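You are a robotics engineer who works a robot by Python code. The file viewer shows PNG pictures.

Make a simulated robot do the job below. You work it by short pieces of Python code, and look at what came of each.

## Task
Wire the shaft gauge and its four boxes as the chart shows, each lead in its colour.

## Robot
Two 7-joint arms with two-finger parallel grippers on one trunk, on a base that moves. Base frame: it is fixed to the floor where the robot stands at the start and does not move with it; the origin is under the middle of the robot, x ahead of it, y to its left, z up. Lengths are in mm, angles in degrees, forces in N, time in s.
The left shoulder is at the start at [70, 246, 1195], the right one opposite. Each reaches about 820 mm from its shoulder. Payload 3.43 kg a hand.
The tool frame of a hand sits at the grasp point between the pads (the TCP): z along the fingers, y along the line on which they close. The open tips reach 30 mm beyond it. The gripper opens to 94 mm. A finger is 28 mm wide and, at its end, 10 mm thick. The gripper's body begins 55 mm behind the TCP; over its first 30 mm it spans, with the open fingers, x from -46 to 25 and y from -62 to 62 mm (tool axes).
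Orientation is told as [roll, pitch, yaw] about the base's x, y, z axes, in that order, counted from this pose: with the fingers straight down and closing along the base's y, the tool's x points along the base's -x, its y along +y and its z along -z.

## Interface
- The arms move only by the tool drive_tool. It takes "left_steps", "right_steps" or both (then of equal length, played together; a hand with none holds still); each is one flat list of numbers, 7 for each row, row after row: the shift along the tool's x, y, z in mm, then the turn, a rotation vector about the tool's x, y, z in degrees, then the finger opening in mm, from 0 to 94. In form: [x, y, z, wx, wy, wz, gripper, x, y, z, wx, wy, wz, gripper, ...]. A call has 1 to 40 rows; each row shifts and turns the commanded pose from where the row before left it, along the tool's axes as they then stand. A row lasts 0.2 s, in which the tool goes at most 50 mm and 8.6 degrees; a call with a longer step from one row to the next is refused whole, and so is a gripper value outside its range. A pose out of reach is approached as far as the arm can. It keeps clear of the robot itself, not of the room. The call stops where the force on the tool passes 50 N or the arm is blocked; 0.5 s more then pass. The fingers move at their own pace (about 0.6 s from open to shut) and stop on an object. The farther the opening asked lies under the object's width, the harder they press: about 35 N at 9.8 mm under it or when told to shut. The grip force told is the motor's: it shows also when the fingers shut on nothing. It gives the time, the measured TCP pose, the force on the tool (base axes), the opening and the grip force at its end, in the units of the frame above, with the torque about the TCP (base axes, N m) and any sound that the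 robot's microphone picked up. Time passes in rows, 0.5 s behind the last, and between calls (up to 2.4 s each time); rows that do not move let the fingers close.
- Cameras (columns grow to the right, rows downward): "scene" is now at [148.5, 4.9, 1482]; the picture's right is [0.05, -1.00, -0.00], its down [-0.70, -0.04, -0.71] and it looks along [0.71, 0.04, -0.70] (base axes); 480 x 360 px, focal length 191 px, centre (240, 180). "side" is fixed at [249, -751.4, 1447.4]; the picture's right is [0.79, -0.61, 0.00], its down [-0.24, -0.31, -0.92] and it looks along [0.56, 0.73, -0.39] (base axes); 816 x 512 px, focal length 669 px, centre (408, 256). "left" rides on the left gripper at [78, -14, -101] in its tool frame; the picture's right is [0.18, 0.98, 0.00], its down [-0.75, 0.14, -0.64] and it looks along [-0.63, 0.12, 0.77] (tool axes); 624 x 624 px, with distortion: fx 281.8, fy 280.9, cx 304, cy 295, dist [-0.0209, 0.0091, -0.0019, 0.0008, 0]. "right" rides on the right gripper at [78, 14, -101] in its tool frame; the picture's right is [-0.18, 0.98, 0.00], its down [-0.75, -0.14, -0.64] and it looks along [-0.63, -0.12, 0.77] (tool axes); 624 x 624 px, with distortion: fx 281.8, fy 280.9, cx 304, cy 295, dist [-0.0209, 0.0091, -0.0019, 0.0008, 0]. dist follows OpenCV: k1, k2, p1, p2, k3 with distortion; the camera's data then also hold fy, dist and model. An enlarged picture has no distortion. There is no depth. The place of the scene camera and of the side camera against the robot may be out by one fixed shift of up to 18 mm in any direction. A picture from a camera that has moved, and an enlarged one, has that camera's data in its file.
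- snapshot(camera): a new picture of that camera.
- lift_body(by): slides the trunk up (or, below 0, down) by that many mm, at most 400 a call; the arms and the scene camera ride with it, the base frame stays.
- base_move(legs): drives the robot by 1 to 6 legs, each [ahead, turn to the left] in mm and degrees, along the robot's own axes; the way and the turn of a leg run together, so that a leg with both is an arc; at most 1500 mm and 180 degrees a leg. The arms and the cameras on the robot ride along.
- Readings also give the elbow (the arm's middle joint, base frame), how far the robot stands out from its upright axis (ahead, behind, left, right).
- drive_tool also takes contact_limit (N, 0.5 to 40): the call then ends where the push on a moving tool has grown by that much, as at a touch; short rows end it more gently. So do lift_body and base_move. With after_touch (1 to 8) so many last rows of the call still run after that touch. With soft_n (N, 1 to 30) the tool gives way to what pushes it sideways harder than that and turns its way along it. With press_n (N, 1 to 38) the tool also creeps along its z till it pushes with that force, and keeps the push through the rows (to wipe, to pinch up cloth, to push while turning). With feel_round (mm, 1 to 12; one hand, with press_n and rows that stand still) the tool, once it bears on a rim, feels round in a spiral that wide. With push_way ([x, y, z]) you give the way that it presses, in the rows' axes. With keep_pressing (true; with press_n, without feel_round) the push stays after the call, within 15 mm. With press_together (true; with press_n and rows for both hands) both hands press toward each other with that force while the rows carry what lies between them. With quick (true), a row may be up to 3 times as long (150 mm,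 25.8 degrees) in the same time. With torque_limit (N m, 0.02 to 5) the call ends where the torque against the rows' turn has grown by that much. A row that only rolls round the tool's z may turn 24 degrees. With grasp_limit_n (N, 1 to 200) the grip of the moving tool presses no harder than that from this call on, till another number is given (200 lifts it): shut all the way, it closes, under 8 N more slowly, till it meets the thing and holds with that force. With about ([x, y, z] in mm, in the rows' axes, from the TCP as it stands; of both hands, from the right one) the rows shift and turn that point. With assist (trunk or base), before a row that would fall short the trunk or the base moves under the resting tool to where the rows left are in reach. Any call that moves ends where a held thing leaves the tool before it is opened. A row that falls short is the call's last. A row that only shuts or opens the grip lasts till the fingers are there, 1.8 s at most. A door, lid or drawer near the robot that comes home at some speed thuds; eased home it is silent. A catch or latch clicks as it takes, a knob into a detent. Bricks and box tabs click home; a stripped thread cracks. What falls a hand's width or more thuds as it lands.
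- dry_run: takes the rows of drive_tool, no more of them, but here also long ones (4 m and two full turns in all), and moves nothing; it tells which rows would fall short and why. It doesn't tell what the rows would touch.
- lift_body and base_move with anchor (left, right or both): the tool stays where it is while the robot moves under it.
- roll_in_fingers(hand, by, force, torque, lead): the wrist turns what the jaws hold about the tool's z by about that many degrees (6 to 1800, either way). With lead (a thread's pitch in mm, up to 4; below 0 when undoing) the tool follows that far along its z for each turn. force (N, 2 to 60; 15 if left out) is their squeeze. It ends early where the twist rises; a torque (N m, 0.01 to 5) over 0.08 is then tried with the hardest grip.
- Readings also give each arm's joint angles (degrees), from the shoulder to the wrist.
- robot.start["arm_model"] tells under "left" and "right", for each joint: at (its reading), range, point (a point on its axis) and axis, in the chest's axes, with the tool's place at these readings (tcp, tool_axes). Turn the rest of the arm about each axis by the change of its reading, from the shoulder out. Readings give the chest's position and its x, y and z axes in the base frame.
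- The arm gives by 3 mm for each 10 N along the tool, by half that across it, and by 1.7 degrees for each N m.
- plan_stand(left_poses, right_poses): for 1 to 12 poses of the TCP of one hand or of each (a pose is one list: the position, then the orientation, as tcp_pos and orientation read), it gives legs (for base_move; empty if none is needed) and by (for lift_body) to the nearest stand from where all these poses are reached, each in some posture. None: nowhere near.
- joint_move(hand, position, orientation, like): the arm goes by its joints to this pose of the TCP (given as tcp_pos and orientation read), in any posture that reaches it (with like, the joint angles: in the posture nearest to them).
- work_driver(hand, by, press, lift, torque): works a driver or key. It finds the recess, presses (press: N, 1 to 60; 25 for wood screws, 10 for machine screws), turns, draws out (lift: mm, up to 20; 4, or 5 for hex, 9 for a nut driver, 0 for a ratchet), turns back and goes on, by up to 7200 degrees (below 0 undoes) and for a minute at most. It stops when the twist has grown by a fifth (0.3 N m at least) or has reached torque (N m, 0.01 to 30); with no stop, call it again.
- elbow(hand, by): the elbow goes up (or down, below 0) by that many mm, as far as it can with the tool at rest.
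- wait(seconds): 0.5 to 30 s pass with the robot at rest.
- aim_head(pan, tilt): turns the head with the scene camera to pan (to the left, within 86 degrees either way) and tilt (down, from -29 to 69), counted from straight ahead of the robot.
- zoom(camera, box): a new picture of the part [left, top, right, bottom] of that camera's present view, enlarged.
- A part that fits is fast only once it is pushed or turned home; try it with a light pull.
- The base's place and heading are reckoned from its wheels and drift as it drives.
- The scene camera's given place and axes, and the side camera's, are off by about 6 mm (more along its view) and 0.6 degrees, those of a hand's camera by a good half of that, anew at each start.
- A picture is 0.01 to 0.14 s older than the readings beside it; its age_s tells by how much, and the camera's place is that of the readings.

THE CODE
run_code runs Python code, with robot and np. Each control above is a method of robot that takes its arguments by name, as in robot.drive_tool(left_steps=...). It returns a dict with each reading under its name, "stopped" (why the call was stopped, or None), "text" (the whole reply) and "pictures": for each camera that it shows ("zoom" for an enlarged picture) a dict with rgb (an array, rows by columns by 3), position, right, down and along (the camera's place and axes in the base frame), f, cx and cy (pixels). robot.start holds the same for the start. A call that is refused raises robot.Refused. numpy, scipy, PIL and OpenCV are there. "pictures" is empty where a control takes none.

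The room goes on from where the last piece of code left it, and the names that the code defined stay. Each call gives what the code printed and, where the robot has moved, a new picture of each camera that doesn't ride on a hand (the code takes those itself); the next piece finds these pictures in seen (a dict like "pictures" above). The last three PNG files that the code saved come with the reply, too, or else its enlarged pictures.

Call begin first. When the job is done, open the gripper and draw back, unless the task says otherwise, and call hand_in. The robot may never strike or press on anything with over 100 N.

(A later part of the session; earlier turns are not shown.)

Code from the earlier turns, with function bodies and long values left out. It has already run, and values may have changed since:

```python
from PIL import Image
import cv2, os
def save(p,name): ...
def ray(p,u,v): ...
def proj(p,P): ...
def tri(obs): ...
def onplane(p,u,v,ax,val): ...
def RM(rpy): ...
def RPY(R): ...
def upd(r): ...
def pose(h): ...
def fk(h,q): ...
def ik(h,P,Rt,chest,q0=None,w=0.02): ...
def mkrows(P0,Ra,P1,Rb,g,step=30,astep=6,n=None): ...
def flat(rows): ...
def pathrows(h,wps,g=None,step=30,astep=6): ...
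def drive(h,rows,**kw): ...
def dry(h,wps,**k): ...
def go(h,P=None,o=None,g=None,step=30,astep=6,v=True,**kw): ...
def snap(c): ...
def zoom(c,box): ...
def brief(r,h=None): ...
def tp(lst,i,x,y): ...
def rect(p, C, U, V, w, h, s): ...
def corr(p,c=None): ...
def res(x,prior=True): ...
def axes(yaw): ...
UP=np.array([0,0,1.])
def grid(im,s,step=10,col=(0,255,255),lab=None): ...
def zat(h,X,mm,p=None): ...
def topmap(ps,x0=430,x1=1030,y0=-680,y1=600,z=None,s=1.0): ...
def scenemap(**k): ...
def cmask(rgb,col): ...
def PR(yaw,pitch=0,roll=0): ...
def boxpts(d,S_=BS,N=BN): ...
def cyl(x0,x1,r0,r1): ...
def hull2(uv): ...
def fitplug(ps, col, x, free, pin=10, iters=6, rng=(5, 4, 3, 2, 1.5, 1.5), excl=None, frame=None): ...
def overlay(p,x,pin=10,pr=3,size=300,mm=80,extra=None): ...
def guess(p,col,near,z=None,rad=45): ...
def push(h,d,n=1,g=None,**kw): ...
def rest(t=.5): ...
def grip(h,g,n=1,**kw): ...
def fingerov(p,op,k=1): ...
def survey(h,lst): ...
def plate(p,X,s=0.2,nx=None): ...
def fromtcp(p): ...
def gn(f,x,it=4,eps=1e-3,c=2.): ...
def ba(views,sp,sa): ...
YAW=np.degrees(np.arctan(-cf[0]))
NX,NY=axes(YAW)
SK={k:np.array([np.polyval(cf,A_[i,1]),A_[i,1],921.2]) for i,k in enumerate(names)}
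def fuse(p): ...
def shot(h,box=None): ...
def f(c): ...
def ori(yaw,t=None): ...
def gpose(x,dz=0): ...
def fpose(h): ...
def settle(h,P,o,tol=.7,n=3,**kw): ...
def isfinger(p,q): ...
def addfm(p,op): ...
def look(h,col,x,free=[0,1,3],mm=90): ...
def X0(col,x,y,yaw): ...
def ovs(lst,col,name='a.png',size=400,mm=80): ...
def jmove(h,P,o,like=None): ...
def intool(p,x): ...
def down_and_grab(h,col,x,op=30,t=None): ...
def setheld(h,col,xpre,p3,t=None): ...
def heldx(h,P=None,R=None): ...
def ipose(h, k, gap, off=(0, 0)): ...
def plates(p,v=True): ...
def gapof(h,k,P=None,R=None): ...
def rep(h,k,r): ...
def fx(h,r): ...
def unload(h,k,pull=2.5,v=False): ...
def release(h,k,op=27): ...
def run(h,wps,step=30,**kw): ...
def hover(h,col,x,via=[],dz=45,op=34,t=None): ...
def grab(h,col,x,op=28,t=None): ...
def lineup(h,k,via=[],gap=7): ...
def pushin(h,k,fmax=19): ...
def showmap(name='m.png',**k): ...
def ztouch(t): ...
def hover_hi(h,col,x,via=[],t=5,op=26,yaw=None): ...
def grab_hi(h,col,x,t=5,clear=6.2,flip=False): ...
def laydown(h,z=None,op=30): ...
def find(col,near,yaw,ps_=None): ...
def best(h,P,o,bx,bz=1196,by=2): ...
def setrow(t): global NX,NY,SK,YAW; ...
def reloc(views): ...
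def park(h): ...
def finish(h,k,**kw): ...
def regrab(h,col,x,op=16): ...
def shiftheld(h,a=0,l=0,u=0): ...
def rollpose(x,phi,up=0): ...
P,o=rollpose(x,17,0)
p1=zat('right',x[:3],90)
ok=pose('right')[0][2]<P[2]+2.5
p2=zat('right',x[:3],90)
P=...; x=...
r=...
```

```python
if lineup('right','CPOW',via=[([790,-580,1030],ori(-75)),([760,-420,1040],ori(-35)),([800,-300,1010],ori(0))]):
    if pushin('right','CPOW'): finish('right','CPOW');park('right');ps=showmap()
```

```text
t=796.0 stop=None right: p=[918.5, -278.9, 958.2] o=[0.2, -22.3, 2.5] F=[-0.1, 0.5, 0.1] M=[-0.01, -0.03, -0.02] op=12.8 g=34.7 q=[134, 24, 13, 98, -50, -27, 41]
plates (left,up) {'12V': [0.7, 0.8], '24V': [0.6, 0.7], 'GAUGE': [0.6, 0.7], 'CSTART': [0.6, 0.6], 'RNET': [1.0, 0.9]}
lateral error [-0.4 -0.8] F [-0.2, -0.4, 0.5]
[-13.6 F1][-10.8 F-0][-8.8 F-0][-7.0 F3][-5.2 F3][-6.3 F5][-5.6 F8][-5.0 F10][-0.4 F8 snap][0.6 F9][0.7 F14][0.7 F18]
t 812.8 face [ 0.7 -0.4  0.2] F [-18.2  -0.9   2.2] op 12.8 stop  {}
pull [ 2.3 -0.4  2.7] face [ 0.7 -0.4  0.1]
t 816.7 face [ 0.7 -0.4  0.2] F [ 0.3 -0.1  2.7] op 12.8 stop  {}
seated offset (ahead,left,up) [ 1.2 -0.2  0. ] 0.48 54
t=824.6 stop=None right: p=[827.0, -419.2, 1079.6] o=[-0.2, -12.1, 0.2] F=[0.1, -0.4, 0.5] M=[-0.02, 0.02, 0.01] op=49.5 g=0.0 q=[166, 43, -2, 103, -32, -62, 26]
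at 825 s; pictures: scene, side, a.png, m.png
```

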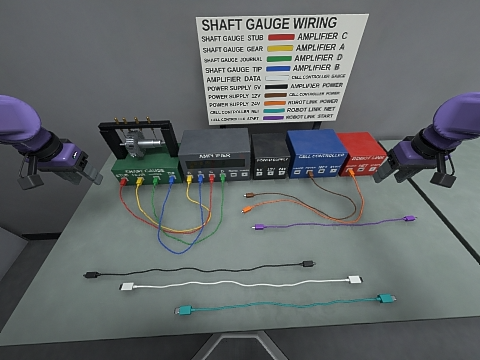

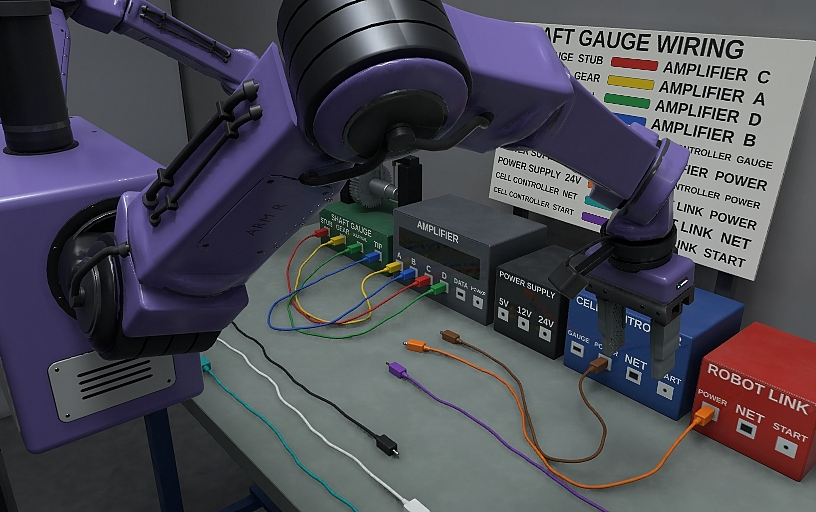

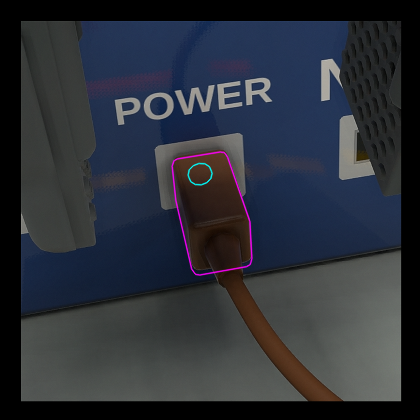

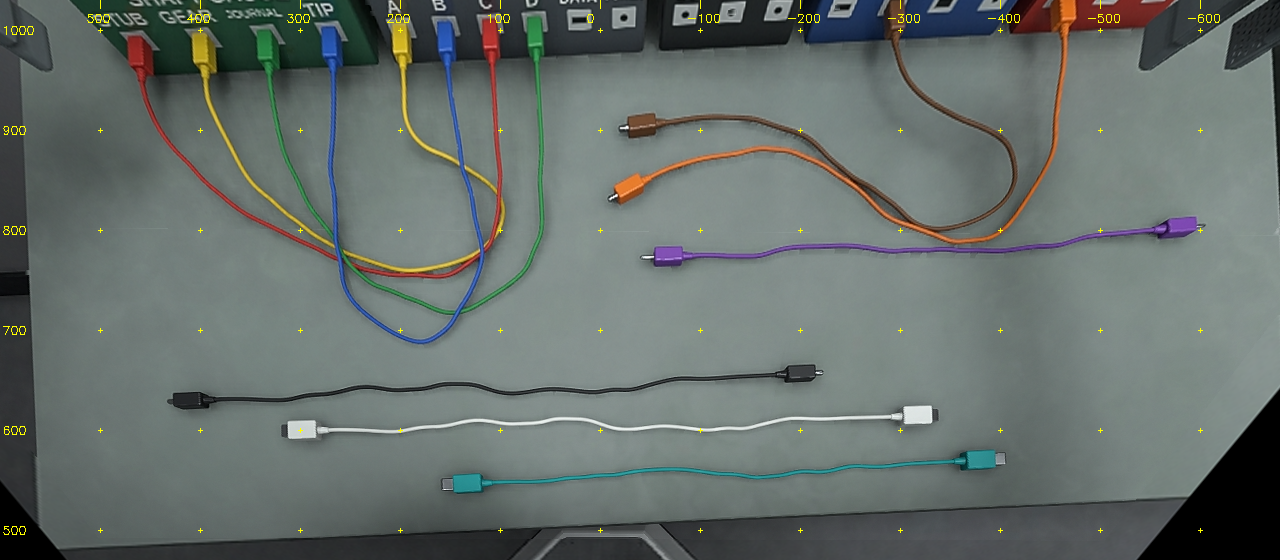

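```python
x=hover('right','orange',find('orange',(841,-28),117),via=[([820,-250,1060],ori(40)),([830,-90,1030],ori(100))])
if x is not None and grab('right','orange',x):
    os.replace('a.png','g.png')
    if lineup('right','24V',via=[([835,-80,985],ori(90)),([860,-150,990],ori(25))]):
        if pushin('right','24V'): finish('right','24V');park('right');ps=showmap()
```

```text
found orange [840.41 -30.3 ]
t=829.6 stop=None right: p=[842.7, -43.8, 961.0] o=[0.1, -22.2, 117.0] F=[0.7, 0.2, 0.1] M=[-0.01, -0.01, -0.02] op=33.4 g=0.0 q=[108, 22, 55, 84, -26, -68, -58]
fit orange [838.67 -30.35 888.2  118.17   0.     0.  ] 0.06 58
every row is in reach
fit orange [837.83 -29.88 888.2  118.25   0.     0.  ] 0.07 55
touch [847.0, -42.4, 913.1] [-0.3, -0.1, 0.2] True
grip 12.7 35.5
held ahead/left/up [ 15.57  -0.   -24.7 ]
t=847.7 stop=None right: p=[909.7, -169.9, 957.1] o=[-0.3, -21.5, 2.6] F=[0.6, -0.1, -0.1] M=[0.02, 0.02, -0.02] op=12.7 g=34.9 q=[136, -1, 10, 98, -22, -21, 34]
plates (left,up) {'APOW': [0.0, -0.4], '5V': [-0.4, -0.4], '12V': [-0.5, -0.3], 'GAUGE': [-1.4, -0.5], 'CNET': [-0.9, -0.0], 'CSTART': [-0.8, 0.0]}
lateral error [ 0.2 -0.5] F [0.5, -0.5, -1.0]
[-11.7 F0][-10.3 F0][-8.8 F-0][-8.4 F5][-7.7 F2][-6.3 F3][-4.2 F4][-3.0 F6][-2.8 F10][-0.7 F8][1.1 F10 snap][1.2 F12][1.1 F17]
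t 865.3 face [ 1.1 -1.5  1. ] F [-16.5  -0.7   0.6] op 12.7 stop  {}
pull [ 4.5 -0.1  0.7] face [ 1.1 -1.4  1.1]
t 868.7 face [ 1.1 -1.5  1. ] F [2.  0.5 1.1] op 12.7 stop  {}
seated offset (ahead,left,up) [0.4 0.1 0. ] 0.13 61
t=876.9 stop=None right: p=[823.6, -419.3, 1079.8] o=[0.3, -12.1, 0.4] F=[1.3, 0.5, 0.0] M=[0.0, 0.03, 0.01] op=49.7 g=0.0 q=[165, 33, -9, 103, -19, -55, 14]
at 877 s; pictures: scene, side, g.png, a.png, m.png
```

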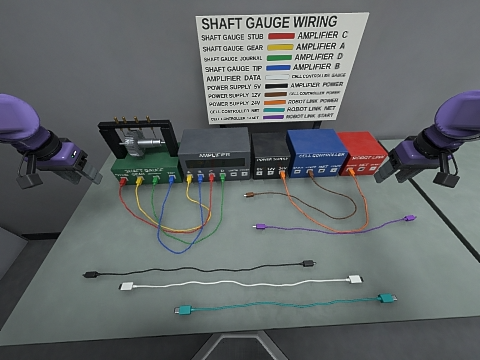

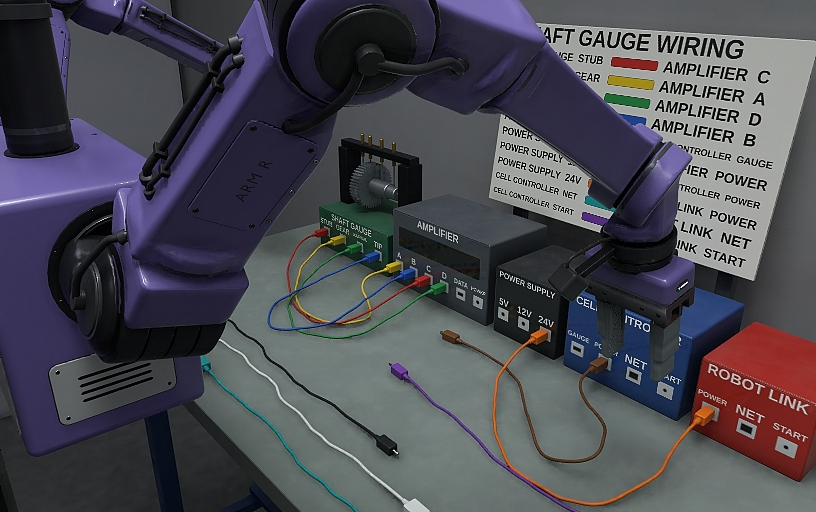

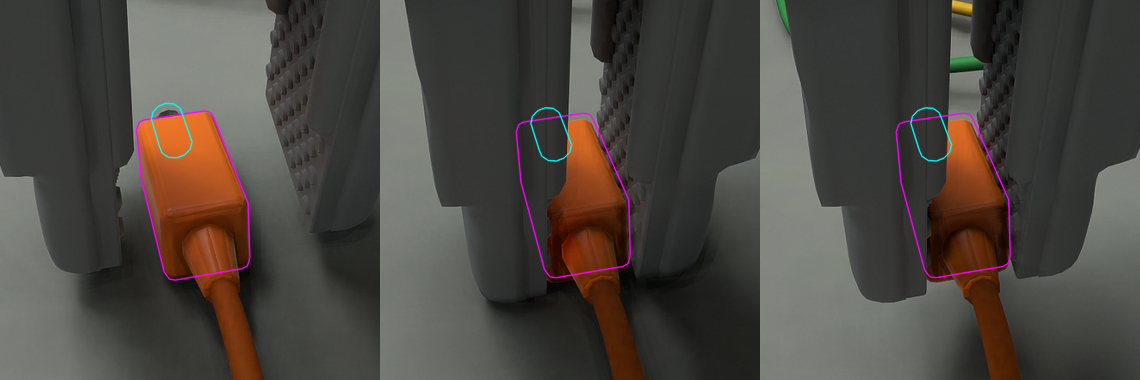

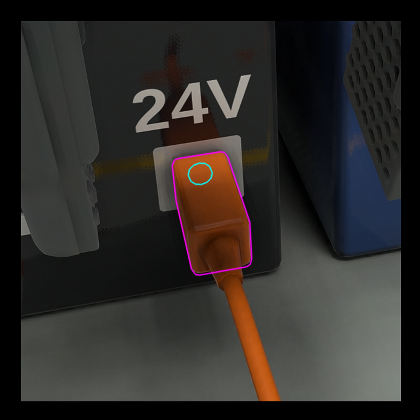

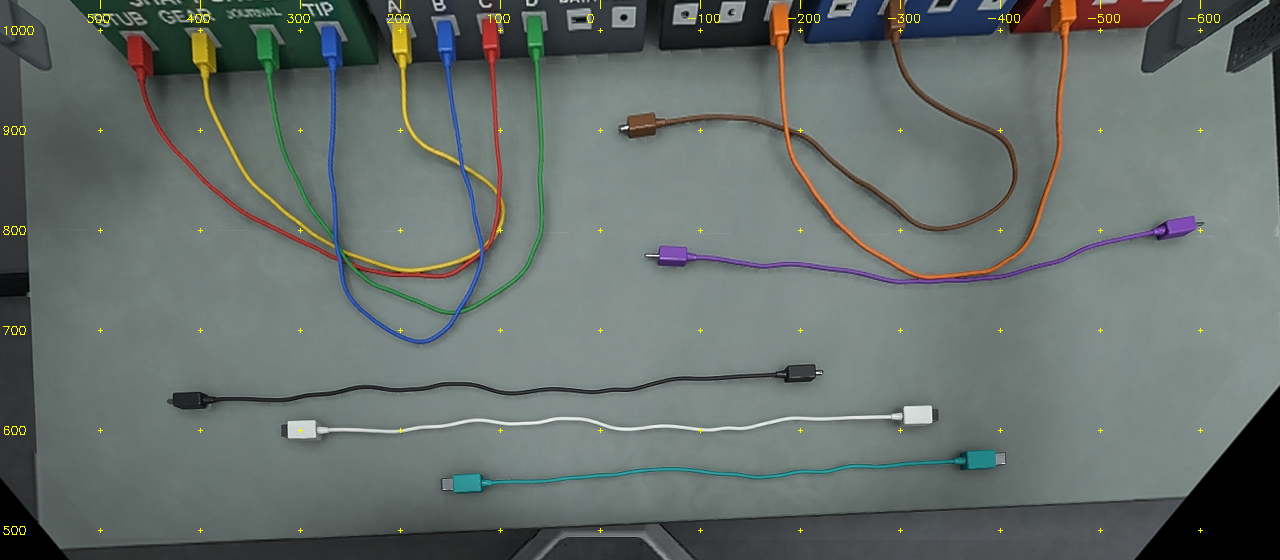

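```python
x=hover('right','brown',find('brown',(902,-42),96),via=[([830,-250,1060],ori(40)),([870,-90,1030],ori(90))])
if x is not None and grab('right','brown',x):
    os.replace('a.png','g.png')
    if lineup('right','12V',via=[([885,-75,975],ori(75)),([875,-115,980],ori(25))]):
        if pushin('right','12V'): finish('right','12V');park('right');ps=showmap()
```

```text
found brown [902.46 -42.34]
t=881.5 stop=None right: p=[906.0, -56.4, 955.7] o=[0.3, -22.0, 95.9] F=[-0.3, -0.2, 0.3] M=[-0.01, 0.0, 0.01] op=33.7 g=0.2 q=[110, 17, 48, 73, -19, -62, -51]
fit brown [901.42 -42.7  888.2   95.98   0.     0.  ] 0.55 59
every row is in reach
fit brown [901.42 -41.29 888.2   96.79   0.     0.  ] 0.32 48
touch [902.8, -56.9, 913.2] [-0.9, -0.3, 0.1] True
grip 13.0 34.8
held ahead/left/up [ 15.18  -0.   -24.7 ]
t=897.4 stop=None right: p=[907.3, -128.9, 956.3] o=[0.2, -21.7, 2.7] F=[-0.5, 0.1, 0.3] M=[-0.02, 0.02, 0.02] op=13.0 g=35.6 q=[136, -12, 9, 96, -3, -20, 24]
plates (left,up) {'DATA': [1.6, -0.7], 'APOW': [1.2, -0.7], '5V': [0.8, -0.7], 'GAUGE': [0.1, -0.6], 'CNET': [0.0, -0.4]}
lateral error [-0.6  0.1] F [0.1, 0.7, 0.5]
[-11.9 F-0][-9.2 F0][-7.9 F1][-6.8 F4][-5.9 F5][-4.2 F7][-3.7 F10][-1.1 F8][1.0 F9 snap][1.0 F12][0.9 F14][1.1 F19]
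t 913.2 face [ 1.1  0.1 -1.1] F [-18.7   0.1   0.1] op 13.0 stop  {}
pull [ 3.3  0.  -0.4] face [ 0.9  0.1 -1.2]
t 916.3 face [ 0.9  0.3 -1.3] F [-0.3  1.7 -0.9] op 13.0 stop  {}
seated offset (ahead,left,up) [0.7 0.4 0. ] 0.3 61
t=925.1 stop=None right: p=[823.0, -417.7, 1080.3] o=[-0.1, -12.2, -0.2] F=[-0.5, 0.3, -0.9] M=[0.02, 0.0, 0.0] op=49.9 g=0.0 q=[163, 24, -13, 104, -7, -50, 5]
at 925 s; pictures: scene, side, g.png, a.png, m.png
```

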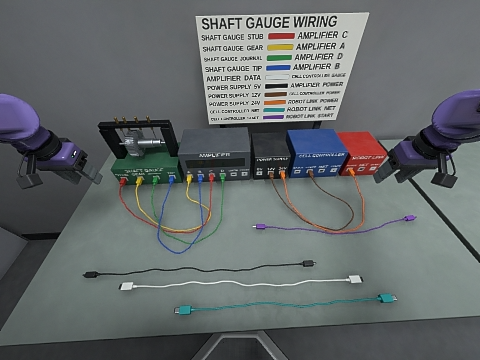

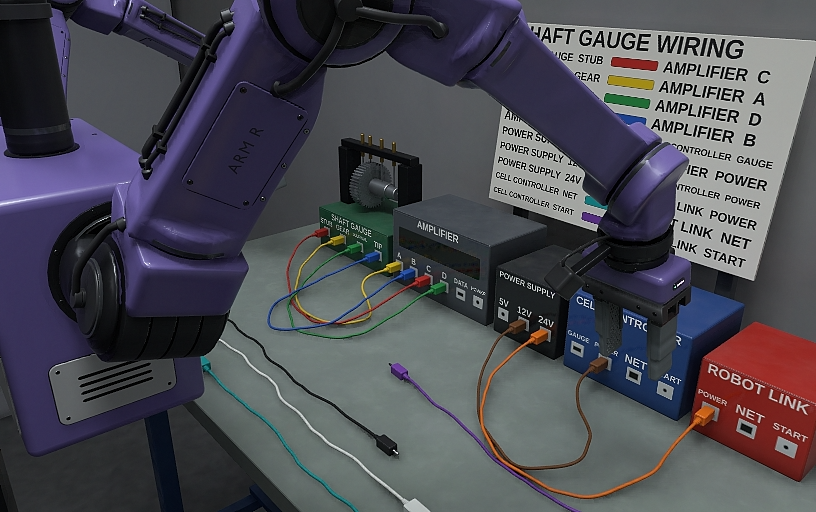

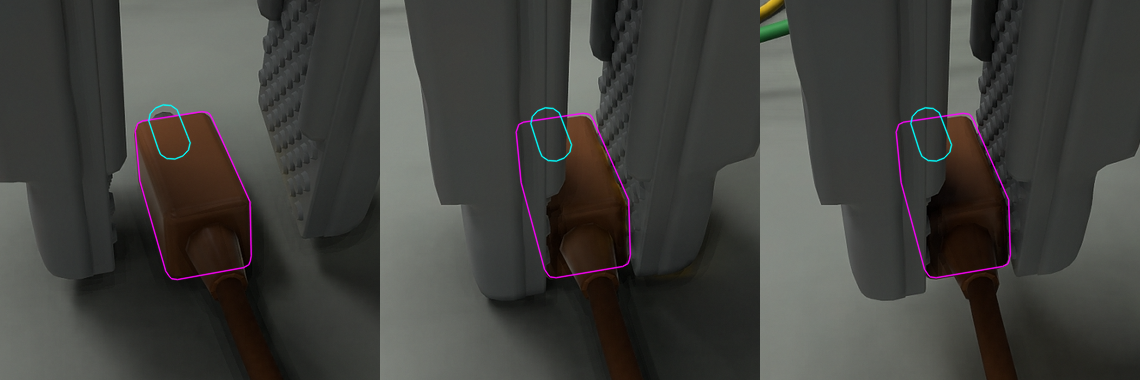

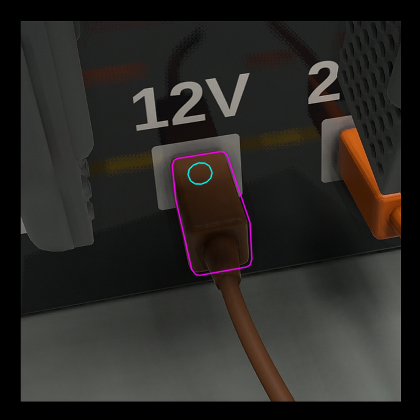

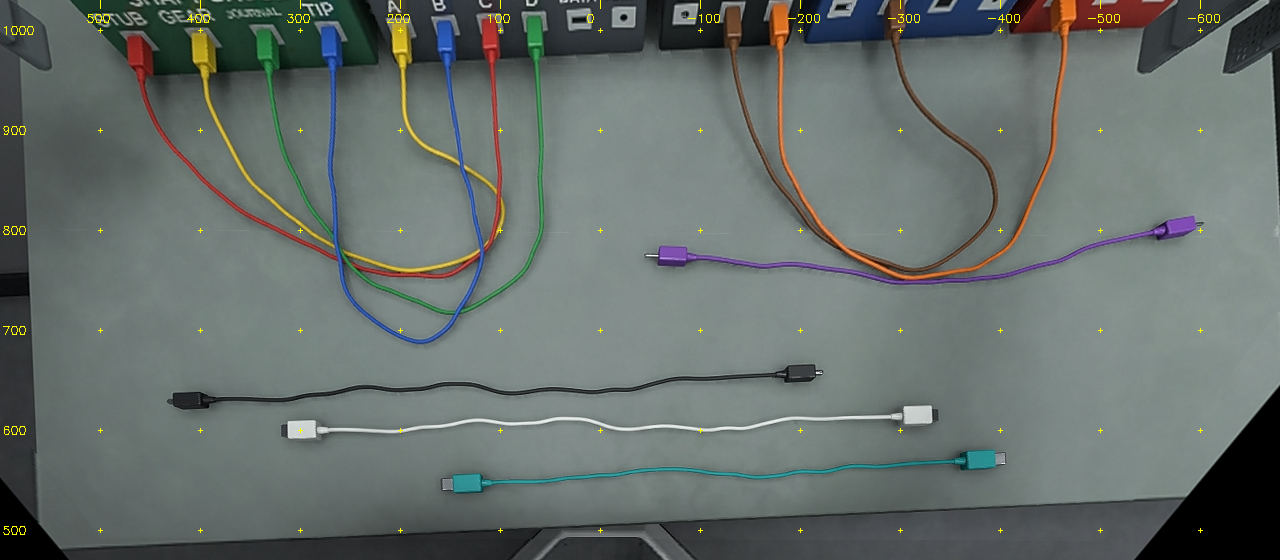

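```python
r=upd(robot.elbow(hand='right',by=-90));brief(r,'right')
x=find('purple',(772,-72),88)
run('right',[([800,-110,1000],ori(15,10))]);rest();pA=zat('right',x[:3],110)
x=hover('right','purple',x);pB=zat('right',x[:3],110)
xx,e,n=fitplug([pA,pB],'purple',x,[0,1,2,3,6,7,8],pin=14);print(xx,e,n)
ovs([(xx,pA),(xx,pB)],'purple',size=500,mm=70)
```

```text
t=926.7 stop=None right: p=[822.8, -417.3, 1080.3] o=[-0.3, -12.3, -0.1] F=[0.1, -0.7, 0.1] M=[-0.01, 0.03, -0.01] op=49.9 g=0.1 q=[166, 57, 8, 104, -44, -74, 39]
found purple [772.12 -73.03]
t=929.4 stop=None right: p=[801.1, -112.0, 1001.5] o=[0.3, -9.8, 14.8] F=[0.6, 0.1, -0.5] M=[0.01, 0.03, 0.0] op=49.9 g=0.2 q=[139, 21, 36, 113, -46, -51, 59]
t=933.5 stop=None right: p=[770.2, -85.7, 957.8] o=[-0.3, -22.0, 88.3] F=[0.5, -0.3, 0.8] M=[0.02, 0.0, 0.03] op=33.8 g=0.1 q=[116, 41, 52, 115, -54, -52, -17]
fit purple [771.62 -72.38 888.2   86.03   0.     0.  ] 0.47 59
every row is in reach
[771.26 -74.19 891.03  87.54   0.     0.    27.25  12.87  15.03] 0.25716541666896947 119
at 934 s; pictures: scene, side, a.png
```

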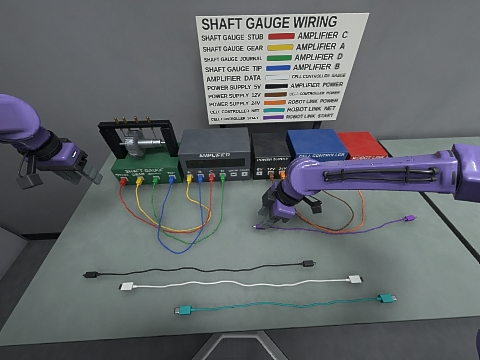

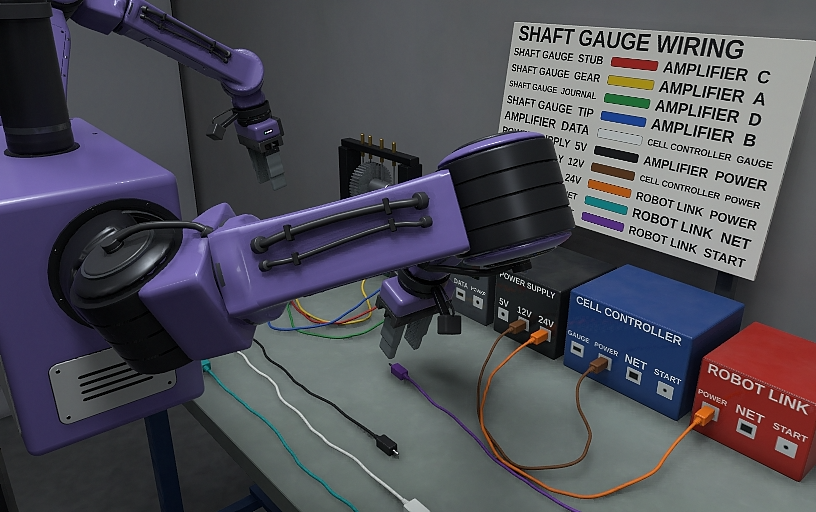

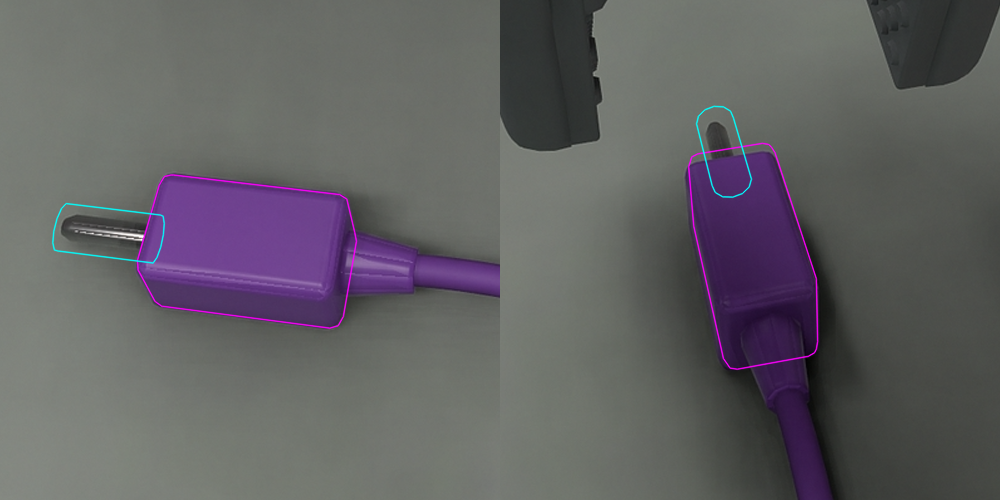

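```python
def cmask(rgb,col):
    hsv=cv2.cvtColor(cv2.GaussianBlur(rgb,(3,3),0),cv2.COLOR_RGB2HSV).astype(float);H,S_,V=hsv[...,0]*2,hsv[...,1]/255,hsv[...,2]
    hh={'red':(0,12,.36),'orange':(24,10,.36),'brown':(20,18,.28),'yellow':(50,12,.36),'green':(132,22,.36),'teal':(180,20,.33),'blue':(223,16,.36),'purple':(275,30,.22)}
    if col=='white': return (V>185)&(S_<.2)
    if col=='black': return (V<62)
    c,w,s0=hh[col];d=np.abs((H-c+180)%360-180)
    return (d<w)&(S_>s0)&(V>15)
print(fitplug([pA,pB],'purple',x,[0,1,2,3,6,7,8],pin=14))
x,e,n=fitplug([pA,pB],'purple',x,[0,1,3],pin=14);print(x,e)
if grab('right','purple',x):
    os.replace('a.png','g.png')
    if lineup('right','CSTART',via=[([770,-160,990],ori(75)),([820,-330,1010],ori(25)),([880,-372,995],ori(3))]):
        if pushin('right','CSTART'): finish('right','CSTART');park('right');ps=showmap()
```

```text
(array([770.94, -74.43, 891.99,  87.61,   0.  ,   0.  ,  27.24,  13.56,  13.7 ]), 0.2240307457813366, 117)
[771.94 -73.33 888.2   86.95   0.     0.    28.    14.    14.  ] 0.5015954528609168
fit purple [771.4  -73.81 888.2   87.08   0.     0.  ] 0.1 55
touch [771.3, -87.2, 912.8] [-0.1, 0.6, 0.7] True
grip 12.7 34.6
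held ahead/left/up [ 13.32   0.   -24.7 ]
t=951.4 stop=None right: p=[914.6, -372.3, 955.0] o=[0.5, -22.1, 2.5] F=[0.0, 0.2, -0.3] M=[0.01, 0.02, 0.0] op=12.7 g=34.8 q=[124, 55, 34, 93, -69, -50, 41]
plates (left,up) {'GAUGE': [0.0, 0.7], 'CNET': [-0.0, 0.7], 'RNET': [0.3, 0.8], 'RSTART': [0.6, 0.8]}
lateral error [-0.1 -1.3] F [-0.8, -0.2, 0.0]
[-16.0 F1][-13.5 F0][-12.0 F1][-9.9 F2][-7.2 F3][-5.2 F6][-4.7 F8][-2.8 F10][1.1 F8 snap][1.2 F10][1.2 F16]
t 966.6 face [ 1.2 -0.7  1.9] F [-15.8  -0.3   1.4] op 12.7 stop  {}
pull [ 2.5 -1.2  0.7] face [ 1.2 -0.6  1.9]
t 969.4 face [ 1.2 -0.6  1.9] F [ 1.4 -0.9  0.5] op 12.7 stop  {}
seated offset (ahead,left,up) [ 1.1 -0.2  0. ] 0.05 61
t=976.8 stop=None right: p=[825.9, -421.3, 1079.1] o=[0.0, -11.9, -0.1] F=[0.9, 0.8, -0.2] M=[0.0, 0.01, -0.01] op=49.6 g=0.1 q=[153, 72, 28, 103, -52, -90, 48]
at 977 s; pictures: scene, side, g.png, a.png, m.png
```

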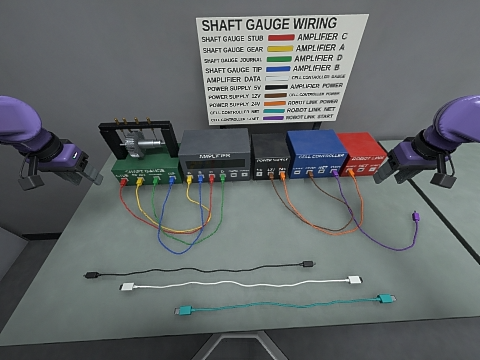

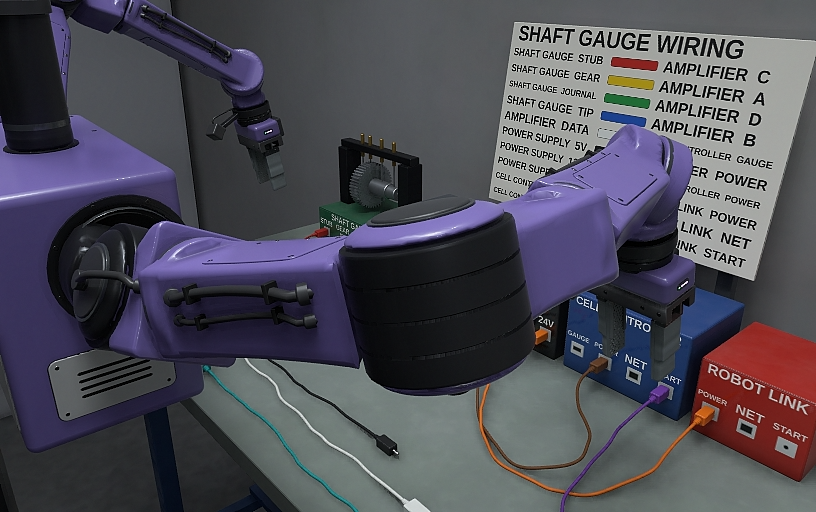

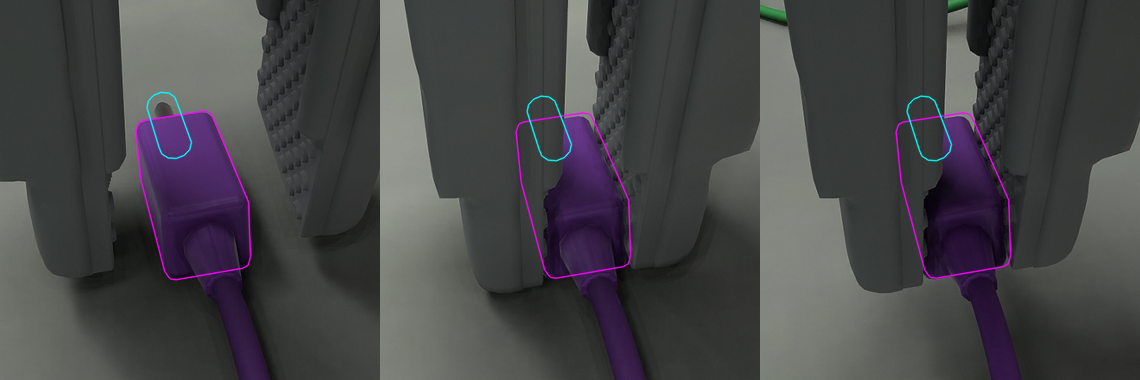

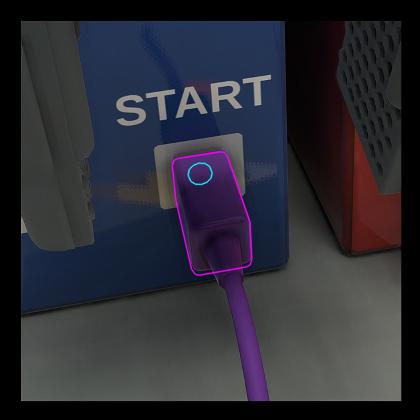

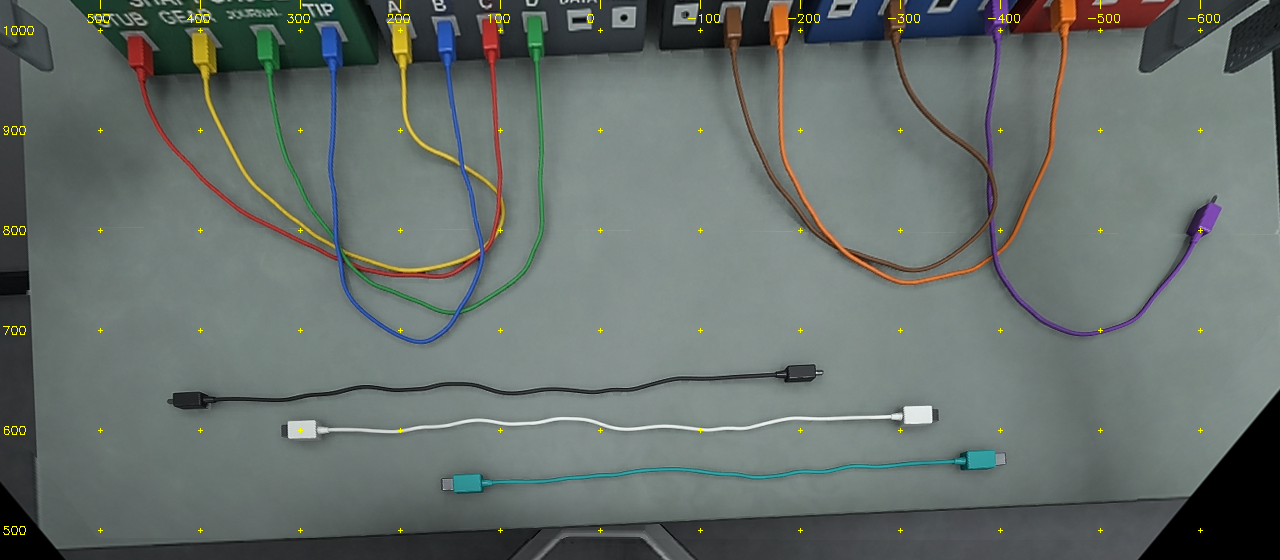

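```python
x=hover('right','purple',find('purple',(809,-603),-27))
if x is not None and grab('right','purple',x):
    os.replace('a.png','g.png')
    if lineup('right','RSTART',via=[([850,-555,970],ori(-8))]):
        if pushin('right','RSTART'): finish('right','RSTART');park('right');ps=showmap()
```

```text
found purple [ 807.11 -601.02]
t=979.2 stop=None right: p=[794.3, -594.9, 954.7] o=[0.1, -21.8, -27.0] F=[-0.1, -0.3, 0.2] M=[-0.03, 0.02, 0.0] op=33.7 g=0.2 q=[150, 100, 28, 94, -86, -81, 52]
fit purple [ 808.14 -598.3   888.2   -26.02    0.      0.  ] 0.11 59
every row is in reach
fit purple [ 808.64 -598.52  888.2   -26.57    0.      0.  ] 0.28 55
touch [794.9, -590.7, 912.1] [0.3, -0.4, 0.1] True
grip 12.5 35.2
held ahead/left/up [ 15.1  -0.  -24.7]
t=994.8 stop=None right: p=[922.9, -530.6, 956.5] o=[-0.2, -21.9, 2.5] F=[-0.2, -0.7, 0.4] M=[0.0, 0.01, 0.0] op=12.5 g=34.8 q=[120, 61, 32, 70, -48, -53, 7]
plates (left,up) {'RNET': [0.2, 1.1]}
lateral error [ 1.1 -1.1] F [0.2, 1.1, 0.0]
[-17.6 F1][-15.6 F0][-12.5 F-0][-11.7 F1][-9.1 F2][-5.8 F2][-4.9 F3][-4.6 F4][-3.6 F7][-2.5 F9][0.5 F8 snap][1.6 F10][1.6 F15]
t 1011.9 face [1.6 0.4 1.2] F [-15.2   2.   -1.2] op 12.5 stop  {}
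pull [ 1.7 -1.9  1.7] face [1.6 0.4 1. ]
t 1014.3 face [1.6 0.5 1. ] F [ 1.3 -2.2  1.5] op 12.5 stop  {}
seated offset (ahead,left,up) [2.5 0.4 0. ] 0.4 55
t=1023.7 stop=None right: p=[824.4, -422.8, 1080.6] o=[0.1, -12.3, 0.3] F=[0.0, 0.7, 0.3] M=[-0.01, -0.01, 0.0] op=49.8 g=0.0 q=[157, 70, 24, 103, -51, -88, 47]
at 1024 s; pictures: scene, side, g.png, a.png, m.png
```

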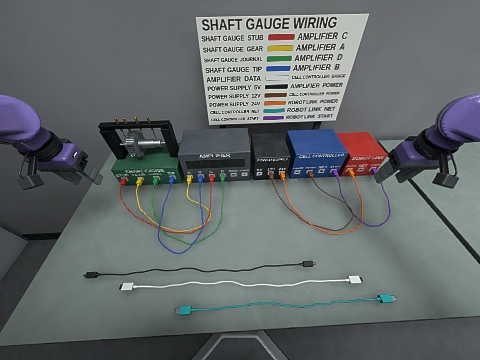

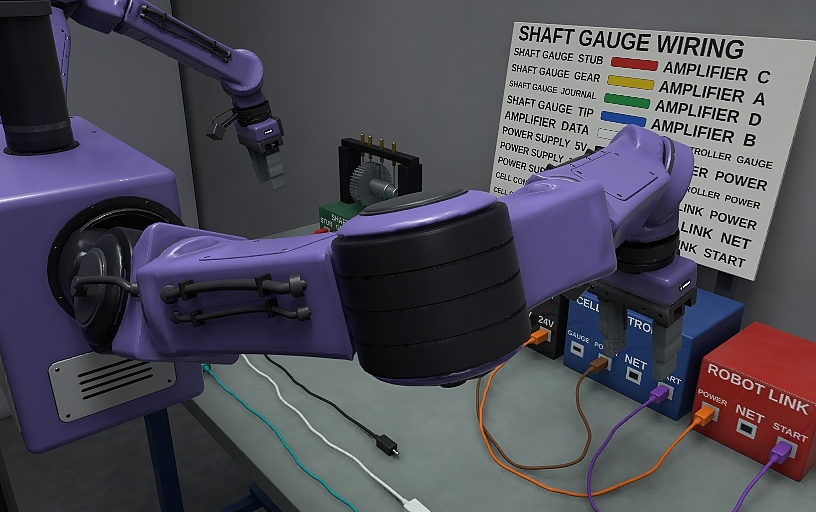

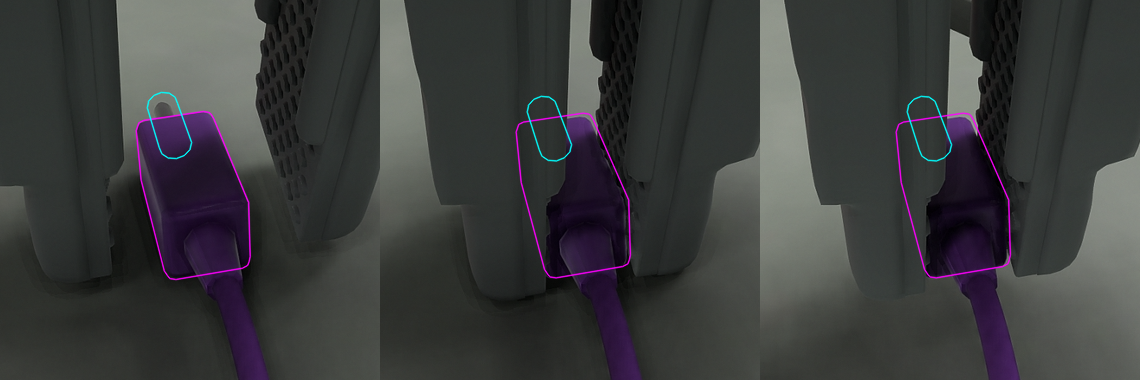

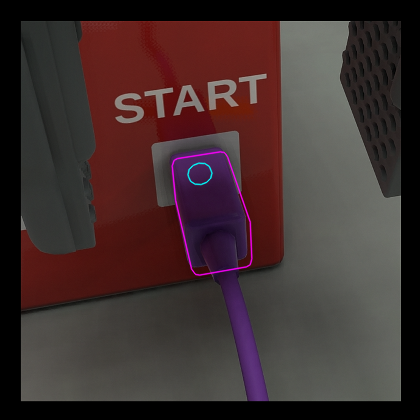

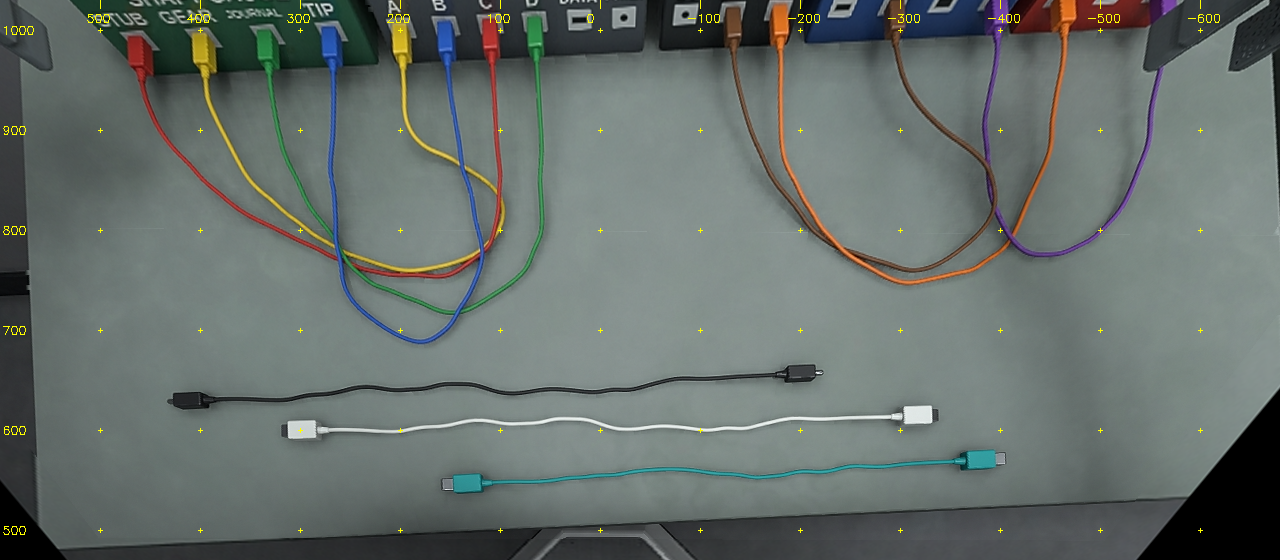

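```python
ims=[]
for k in('RNET','CNET','GAUGE','DATA'):
    run('right',[(SK[k]-NX*75+UP*50-NY*10,ori(YAW,38))]) ;grip('right',70);rest();p=zat('right',SK[k],40)
    ims.append(grid(rect(p,SK[k],-NY,-UP,30,30,.1),.1,step=5,lab=k))
Image.fromarray(np.hstack(ims)).save('a.png')
park('right')
ims=[]
for X in([614,-317,886],[569,-380,886],[600,298,886],[545,132,886]):
    p=zat('scene',X,70);ims.append(grid(rect(p,X,[0,-1,0],[-1,0,0],75,50,.25),.25))
Image.fromarray(np.hstack(ims)).save('b.png')
p=shot('side',[365,425,445,512]) if False else shot('side',[150,295,250,385]);save(p,'c.png')
```

```text
t=1025.6 stop=None right: p=[925.7, -492.0, 971.2] o=[-0.1, -37.5, 2.4] F=[0.3, 0.6, 1.0] M=[-0.03, -0.04, -0.03] op=49.8 g=0.1 q=[129, 70, 29, 88, -73, -35, 19]
t=1028.5 stop=None right: p=[916.2, -337.3, 971.7] o=[0.4, -38.2, 2.0] F=[-0.2, 0.0, 0.1] M=[-0.01, 0.02, -0.03] op=69.7 g=0.1 q=[129, 58, 29, 106, -104, -37, 69]
t=1031.0 stop=None right: p=[913.5, -243.0, 972.3] o=[-0.2, -38.2, 2.8] F=[-0.1, -0.7, -0.7] M=[-0.03, 0.01, 0.02] op=69.7 g=0.1 q=[124, 46, 36, 110, -109, -44, 89]
t=1034.4 stop=None right: p=[901.7, 5.8, 970.3] o=[-0.2, -38.0, 2.8] F=[0.8, 0.7, 0.2] M=[-0.04, -0.03, -0.01] op=69.7 g=0.0 q=[114, 7, 52, 94, -96, -60, 113]
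t=1040.4 stop=None right: p=[823.8, -420.9, 1078.1] o=[0.1, -11.9, -0.2] F=[0.4, 0.3, 0.4] M=[-0.01, -0.04, 0.02] op=69.7 g=0.0 q=[146, 75, 37, 104, -54, -94, 51]
at 1040 s; pictures: scene, side, a.png, b.png, c.png
```

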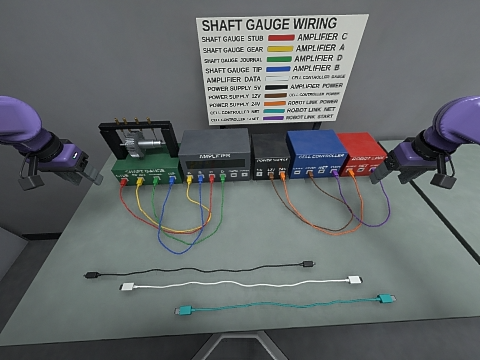

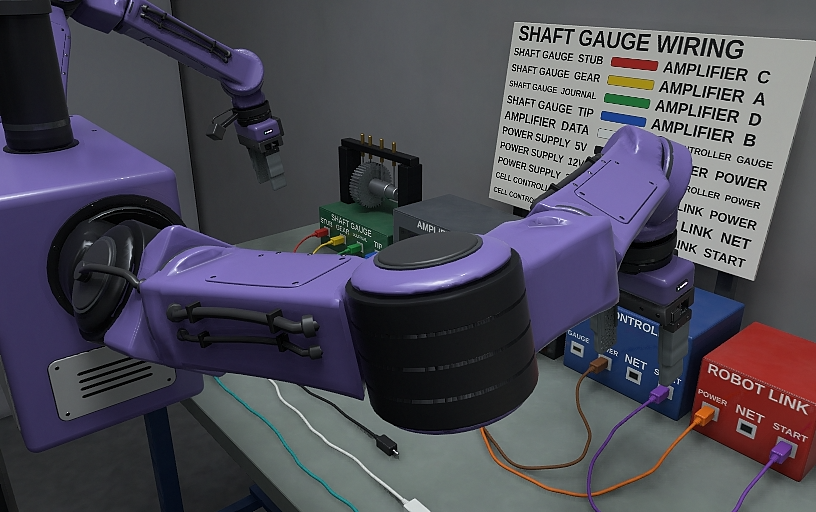

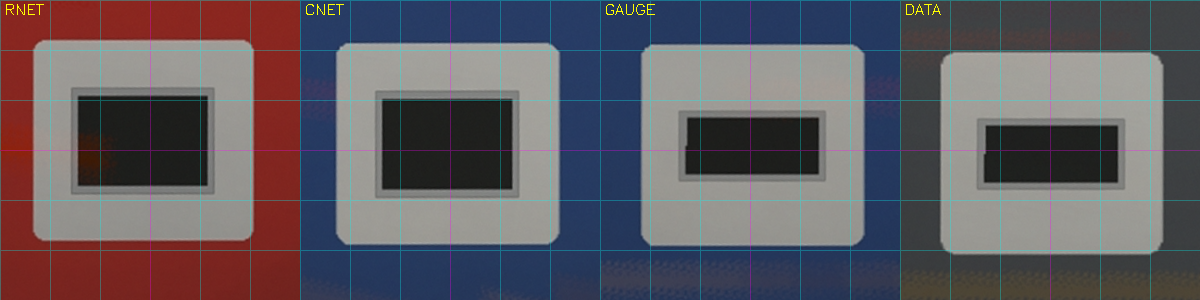

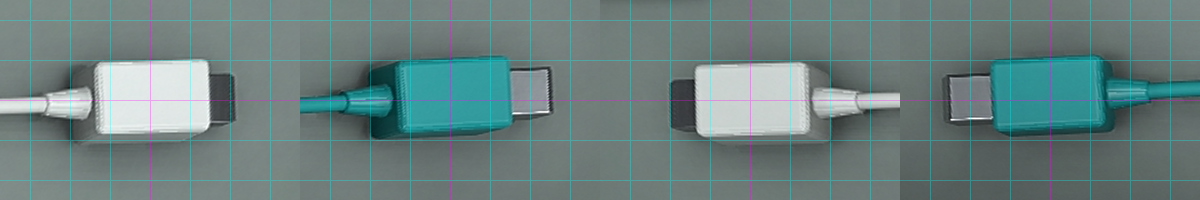

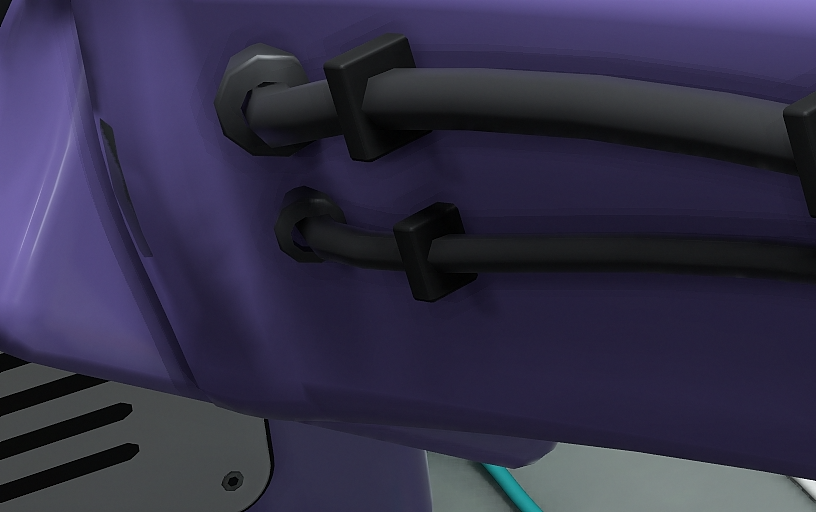

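```python
def best(h,P,o,bx,bz=1196,by=2):
    out=[]
    for q0 in ([120,10,40,80,-30,-60,0],[140,0,20,110,-30,-50,140],[130,40,50,110,-50,-60,60],[100,10,80,90,-60,-60,-40]):
        q,e=ik(h,np.array(P,float),RM(o),np.array([bx,by,bz]),q0,w=.01);out.append((q[5]>0,float(round(e,0)),q.round(0).astype(int).tolist()))
    return min(out)[1:]
for bx in (325,256,190):
    print(bx)
    for h,P,o in [('left',[628,396,913],ori(90)),('left',[656,-186,913],ori(-88)),('right',[656,-186,913],ori(-88)),('left',[600,284,913],ori(90)),('right',[614,-303,913],ori(-88)),('right',[569,-366,913],ori(-88)),('left',[545,118,913],ori(90)),('right',[545,118,913],ori(90)),('right',[640,0,913],ori(90)),('right',[700,100,913],ori(90))]:
        print('  ',h,P,best(h,P,o,bx))
```

```text
325
   left [628, 396, 913] (0.0, [140, -12, -20, 141, -44, 0, 126])
   left [656, -186, 913] (0.0, [103, -8, 63, 97, -74, -46, 28])
   right [656, -186, 913] (0.0, [103, 41, 57, 133, -67, -106, -148])
   left [600, 284, 913] (25.0, [81, 69, 72, 141, -70, -125, -150])
   right [614, -303, 913] (19.0, [131, 55, 21, 141, -78, -89, -168])
   right [569, -366, 913] (45.0, [135, -20, -18, 141, 46, -9, 46])
   left [545, 118, 913] (0.0, [102, 19, 59, 140, -61, -100, -121])
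   right [545, 118, 913] (0.0, [89, 6, 71, 125, -97, -67, 55])
   right [640, 0, 913] (0.0, [95, 34, 65, 130, -90, -57, 24])
   right [700, 100, 913] (0.0, [102, 10, 62, 106, -74, -47, 15])
256
   left [628, 396, 913] (0.0, [136, -16, -21, 128, 24, -13, 69])
   left [656, -186, 913] (0.0, [98, -6, 65, 85, -65, -50, 12])
   right [656, -186, 913] (0.0, [99, 40, 62, 119, -65, -108, -158])
   left [600, 284, 913] (0.0, [103, 64, 55, 135, -74, -110, -162])
   right [614, -303, 913] (0.0, [99, 69, 60, 133, -77, -112, -169])
   right [569, -366, 913] (0.0, [141, -17, -15, 141, 28, -2, 60])
   left [545, 118, 913] (0.0, [100, 25, 62, 131, -60, -105, -133])
   right [545, 118, 913] (0.0, [95, 8, 68, 117, -89, -57, 39])
   right [640, 0, 913] (0.0, [101, 31, 61, 118, -77, -50, 7])
   right [700, 100, 913] (0.0, [98, 10, 65, 93, -64, -52, 0])
190
   left [628, 396, 913] (0.0, [131, -15, -22, 114, 18, -23, 81])
   left [656, -186, 913] (0.0, [93, -8, 67, 70, -57, -56, -2])
   right [656, -186, 913] (0.0, [92, 37, 70, 105, -65, -112, -166])
   left [600, 284, 913] (0.0, [94, 59, 67, 122, -72, -112, -169])
   right [614, -303, 913] (0.0, [50, 61, 116, 119, -74, -136, -169])
   right [569, -366, 913] (0.0, [137, -20, -17, 128, 24, -14, 72])
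   left [545, 118, 913] (0.0, [98, 27, 65, 120, -59, -109, -143])
   right [545, 118, 913] (0.0, [101, 7, 63, 107, -77, -48, 21])
   right [640, 0, 913] (0.0, [100, 27, 62, 104, -65, -51, -8])
   right [700, 100, 913] (0.0, [93, 7, 68, 76, -55, -58, -13])
at 1040 s; pictures: none, as the robot has not moved
```

```python
r=upd(robot.base_move(legs=[[-190,0]]));print(r['stopped'],r['robot x, y, heading'],r['time_s'])
r=upd(robot.elbow(hand='right',by=90));brief(r,'right')
ps=showmap()
xl=hover('left','black',find('black',(628,410),90),via=[([630,380,1030],ori(45))]);os.replace('a.png','l.png')
xr=hover('right','black',find('black',(656,-200),-88),via=[([650,-260,1030],ori(-45))])
```

```text
None [135.2, 3.5, 0.2] 1042.6
t=1044.1 stop=None right: p=[633.3, -418.8, 1077.7] o=[0.1, -12.0, 0.0] F=[-0.3, 0.0, -0.1] M=[0.0, 0.0, -0.01] op=69.7 g=0.0 q=[165, 56, 6, 104, -43, -72, 37]
found black [625.58 408.63]
t=1048.3 stop=None left: p=[624.7, 395.0, 958.9] o=[0.2, -22.2, 90.0] F=[0.2, -0.2, 0.9] M=[-0.03, 0.02, 0.0] op=33.5 g=0.0 q=[134, -11, -20, 103, 8, -37, 95]
fit black [622.95 401.71 888.2   81.58   0.     0.  ] 0.42 34
every row is in reach
found black [ 654.84 -203.55]
t=1053.0 stop=None right: p=[653.9, -189.1, 958.1] o=[0.1, -22.2, -88.1] F=[-0.4, 0.5, -0.7] M=[-0.03, 0.03, 0.02] op=33.9 g=0.0 q=[134, -9, 13, 94, -18, -59, 143]
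fit black [ 655.19 -196.15  888.2   -89.12    0.      0.  ] 0.41 38
every row is in reach
at 1054 s; pictures: scene, side, m.png, l.png, a.png
```

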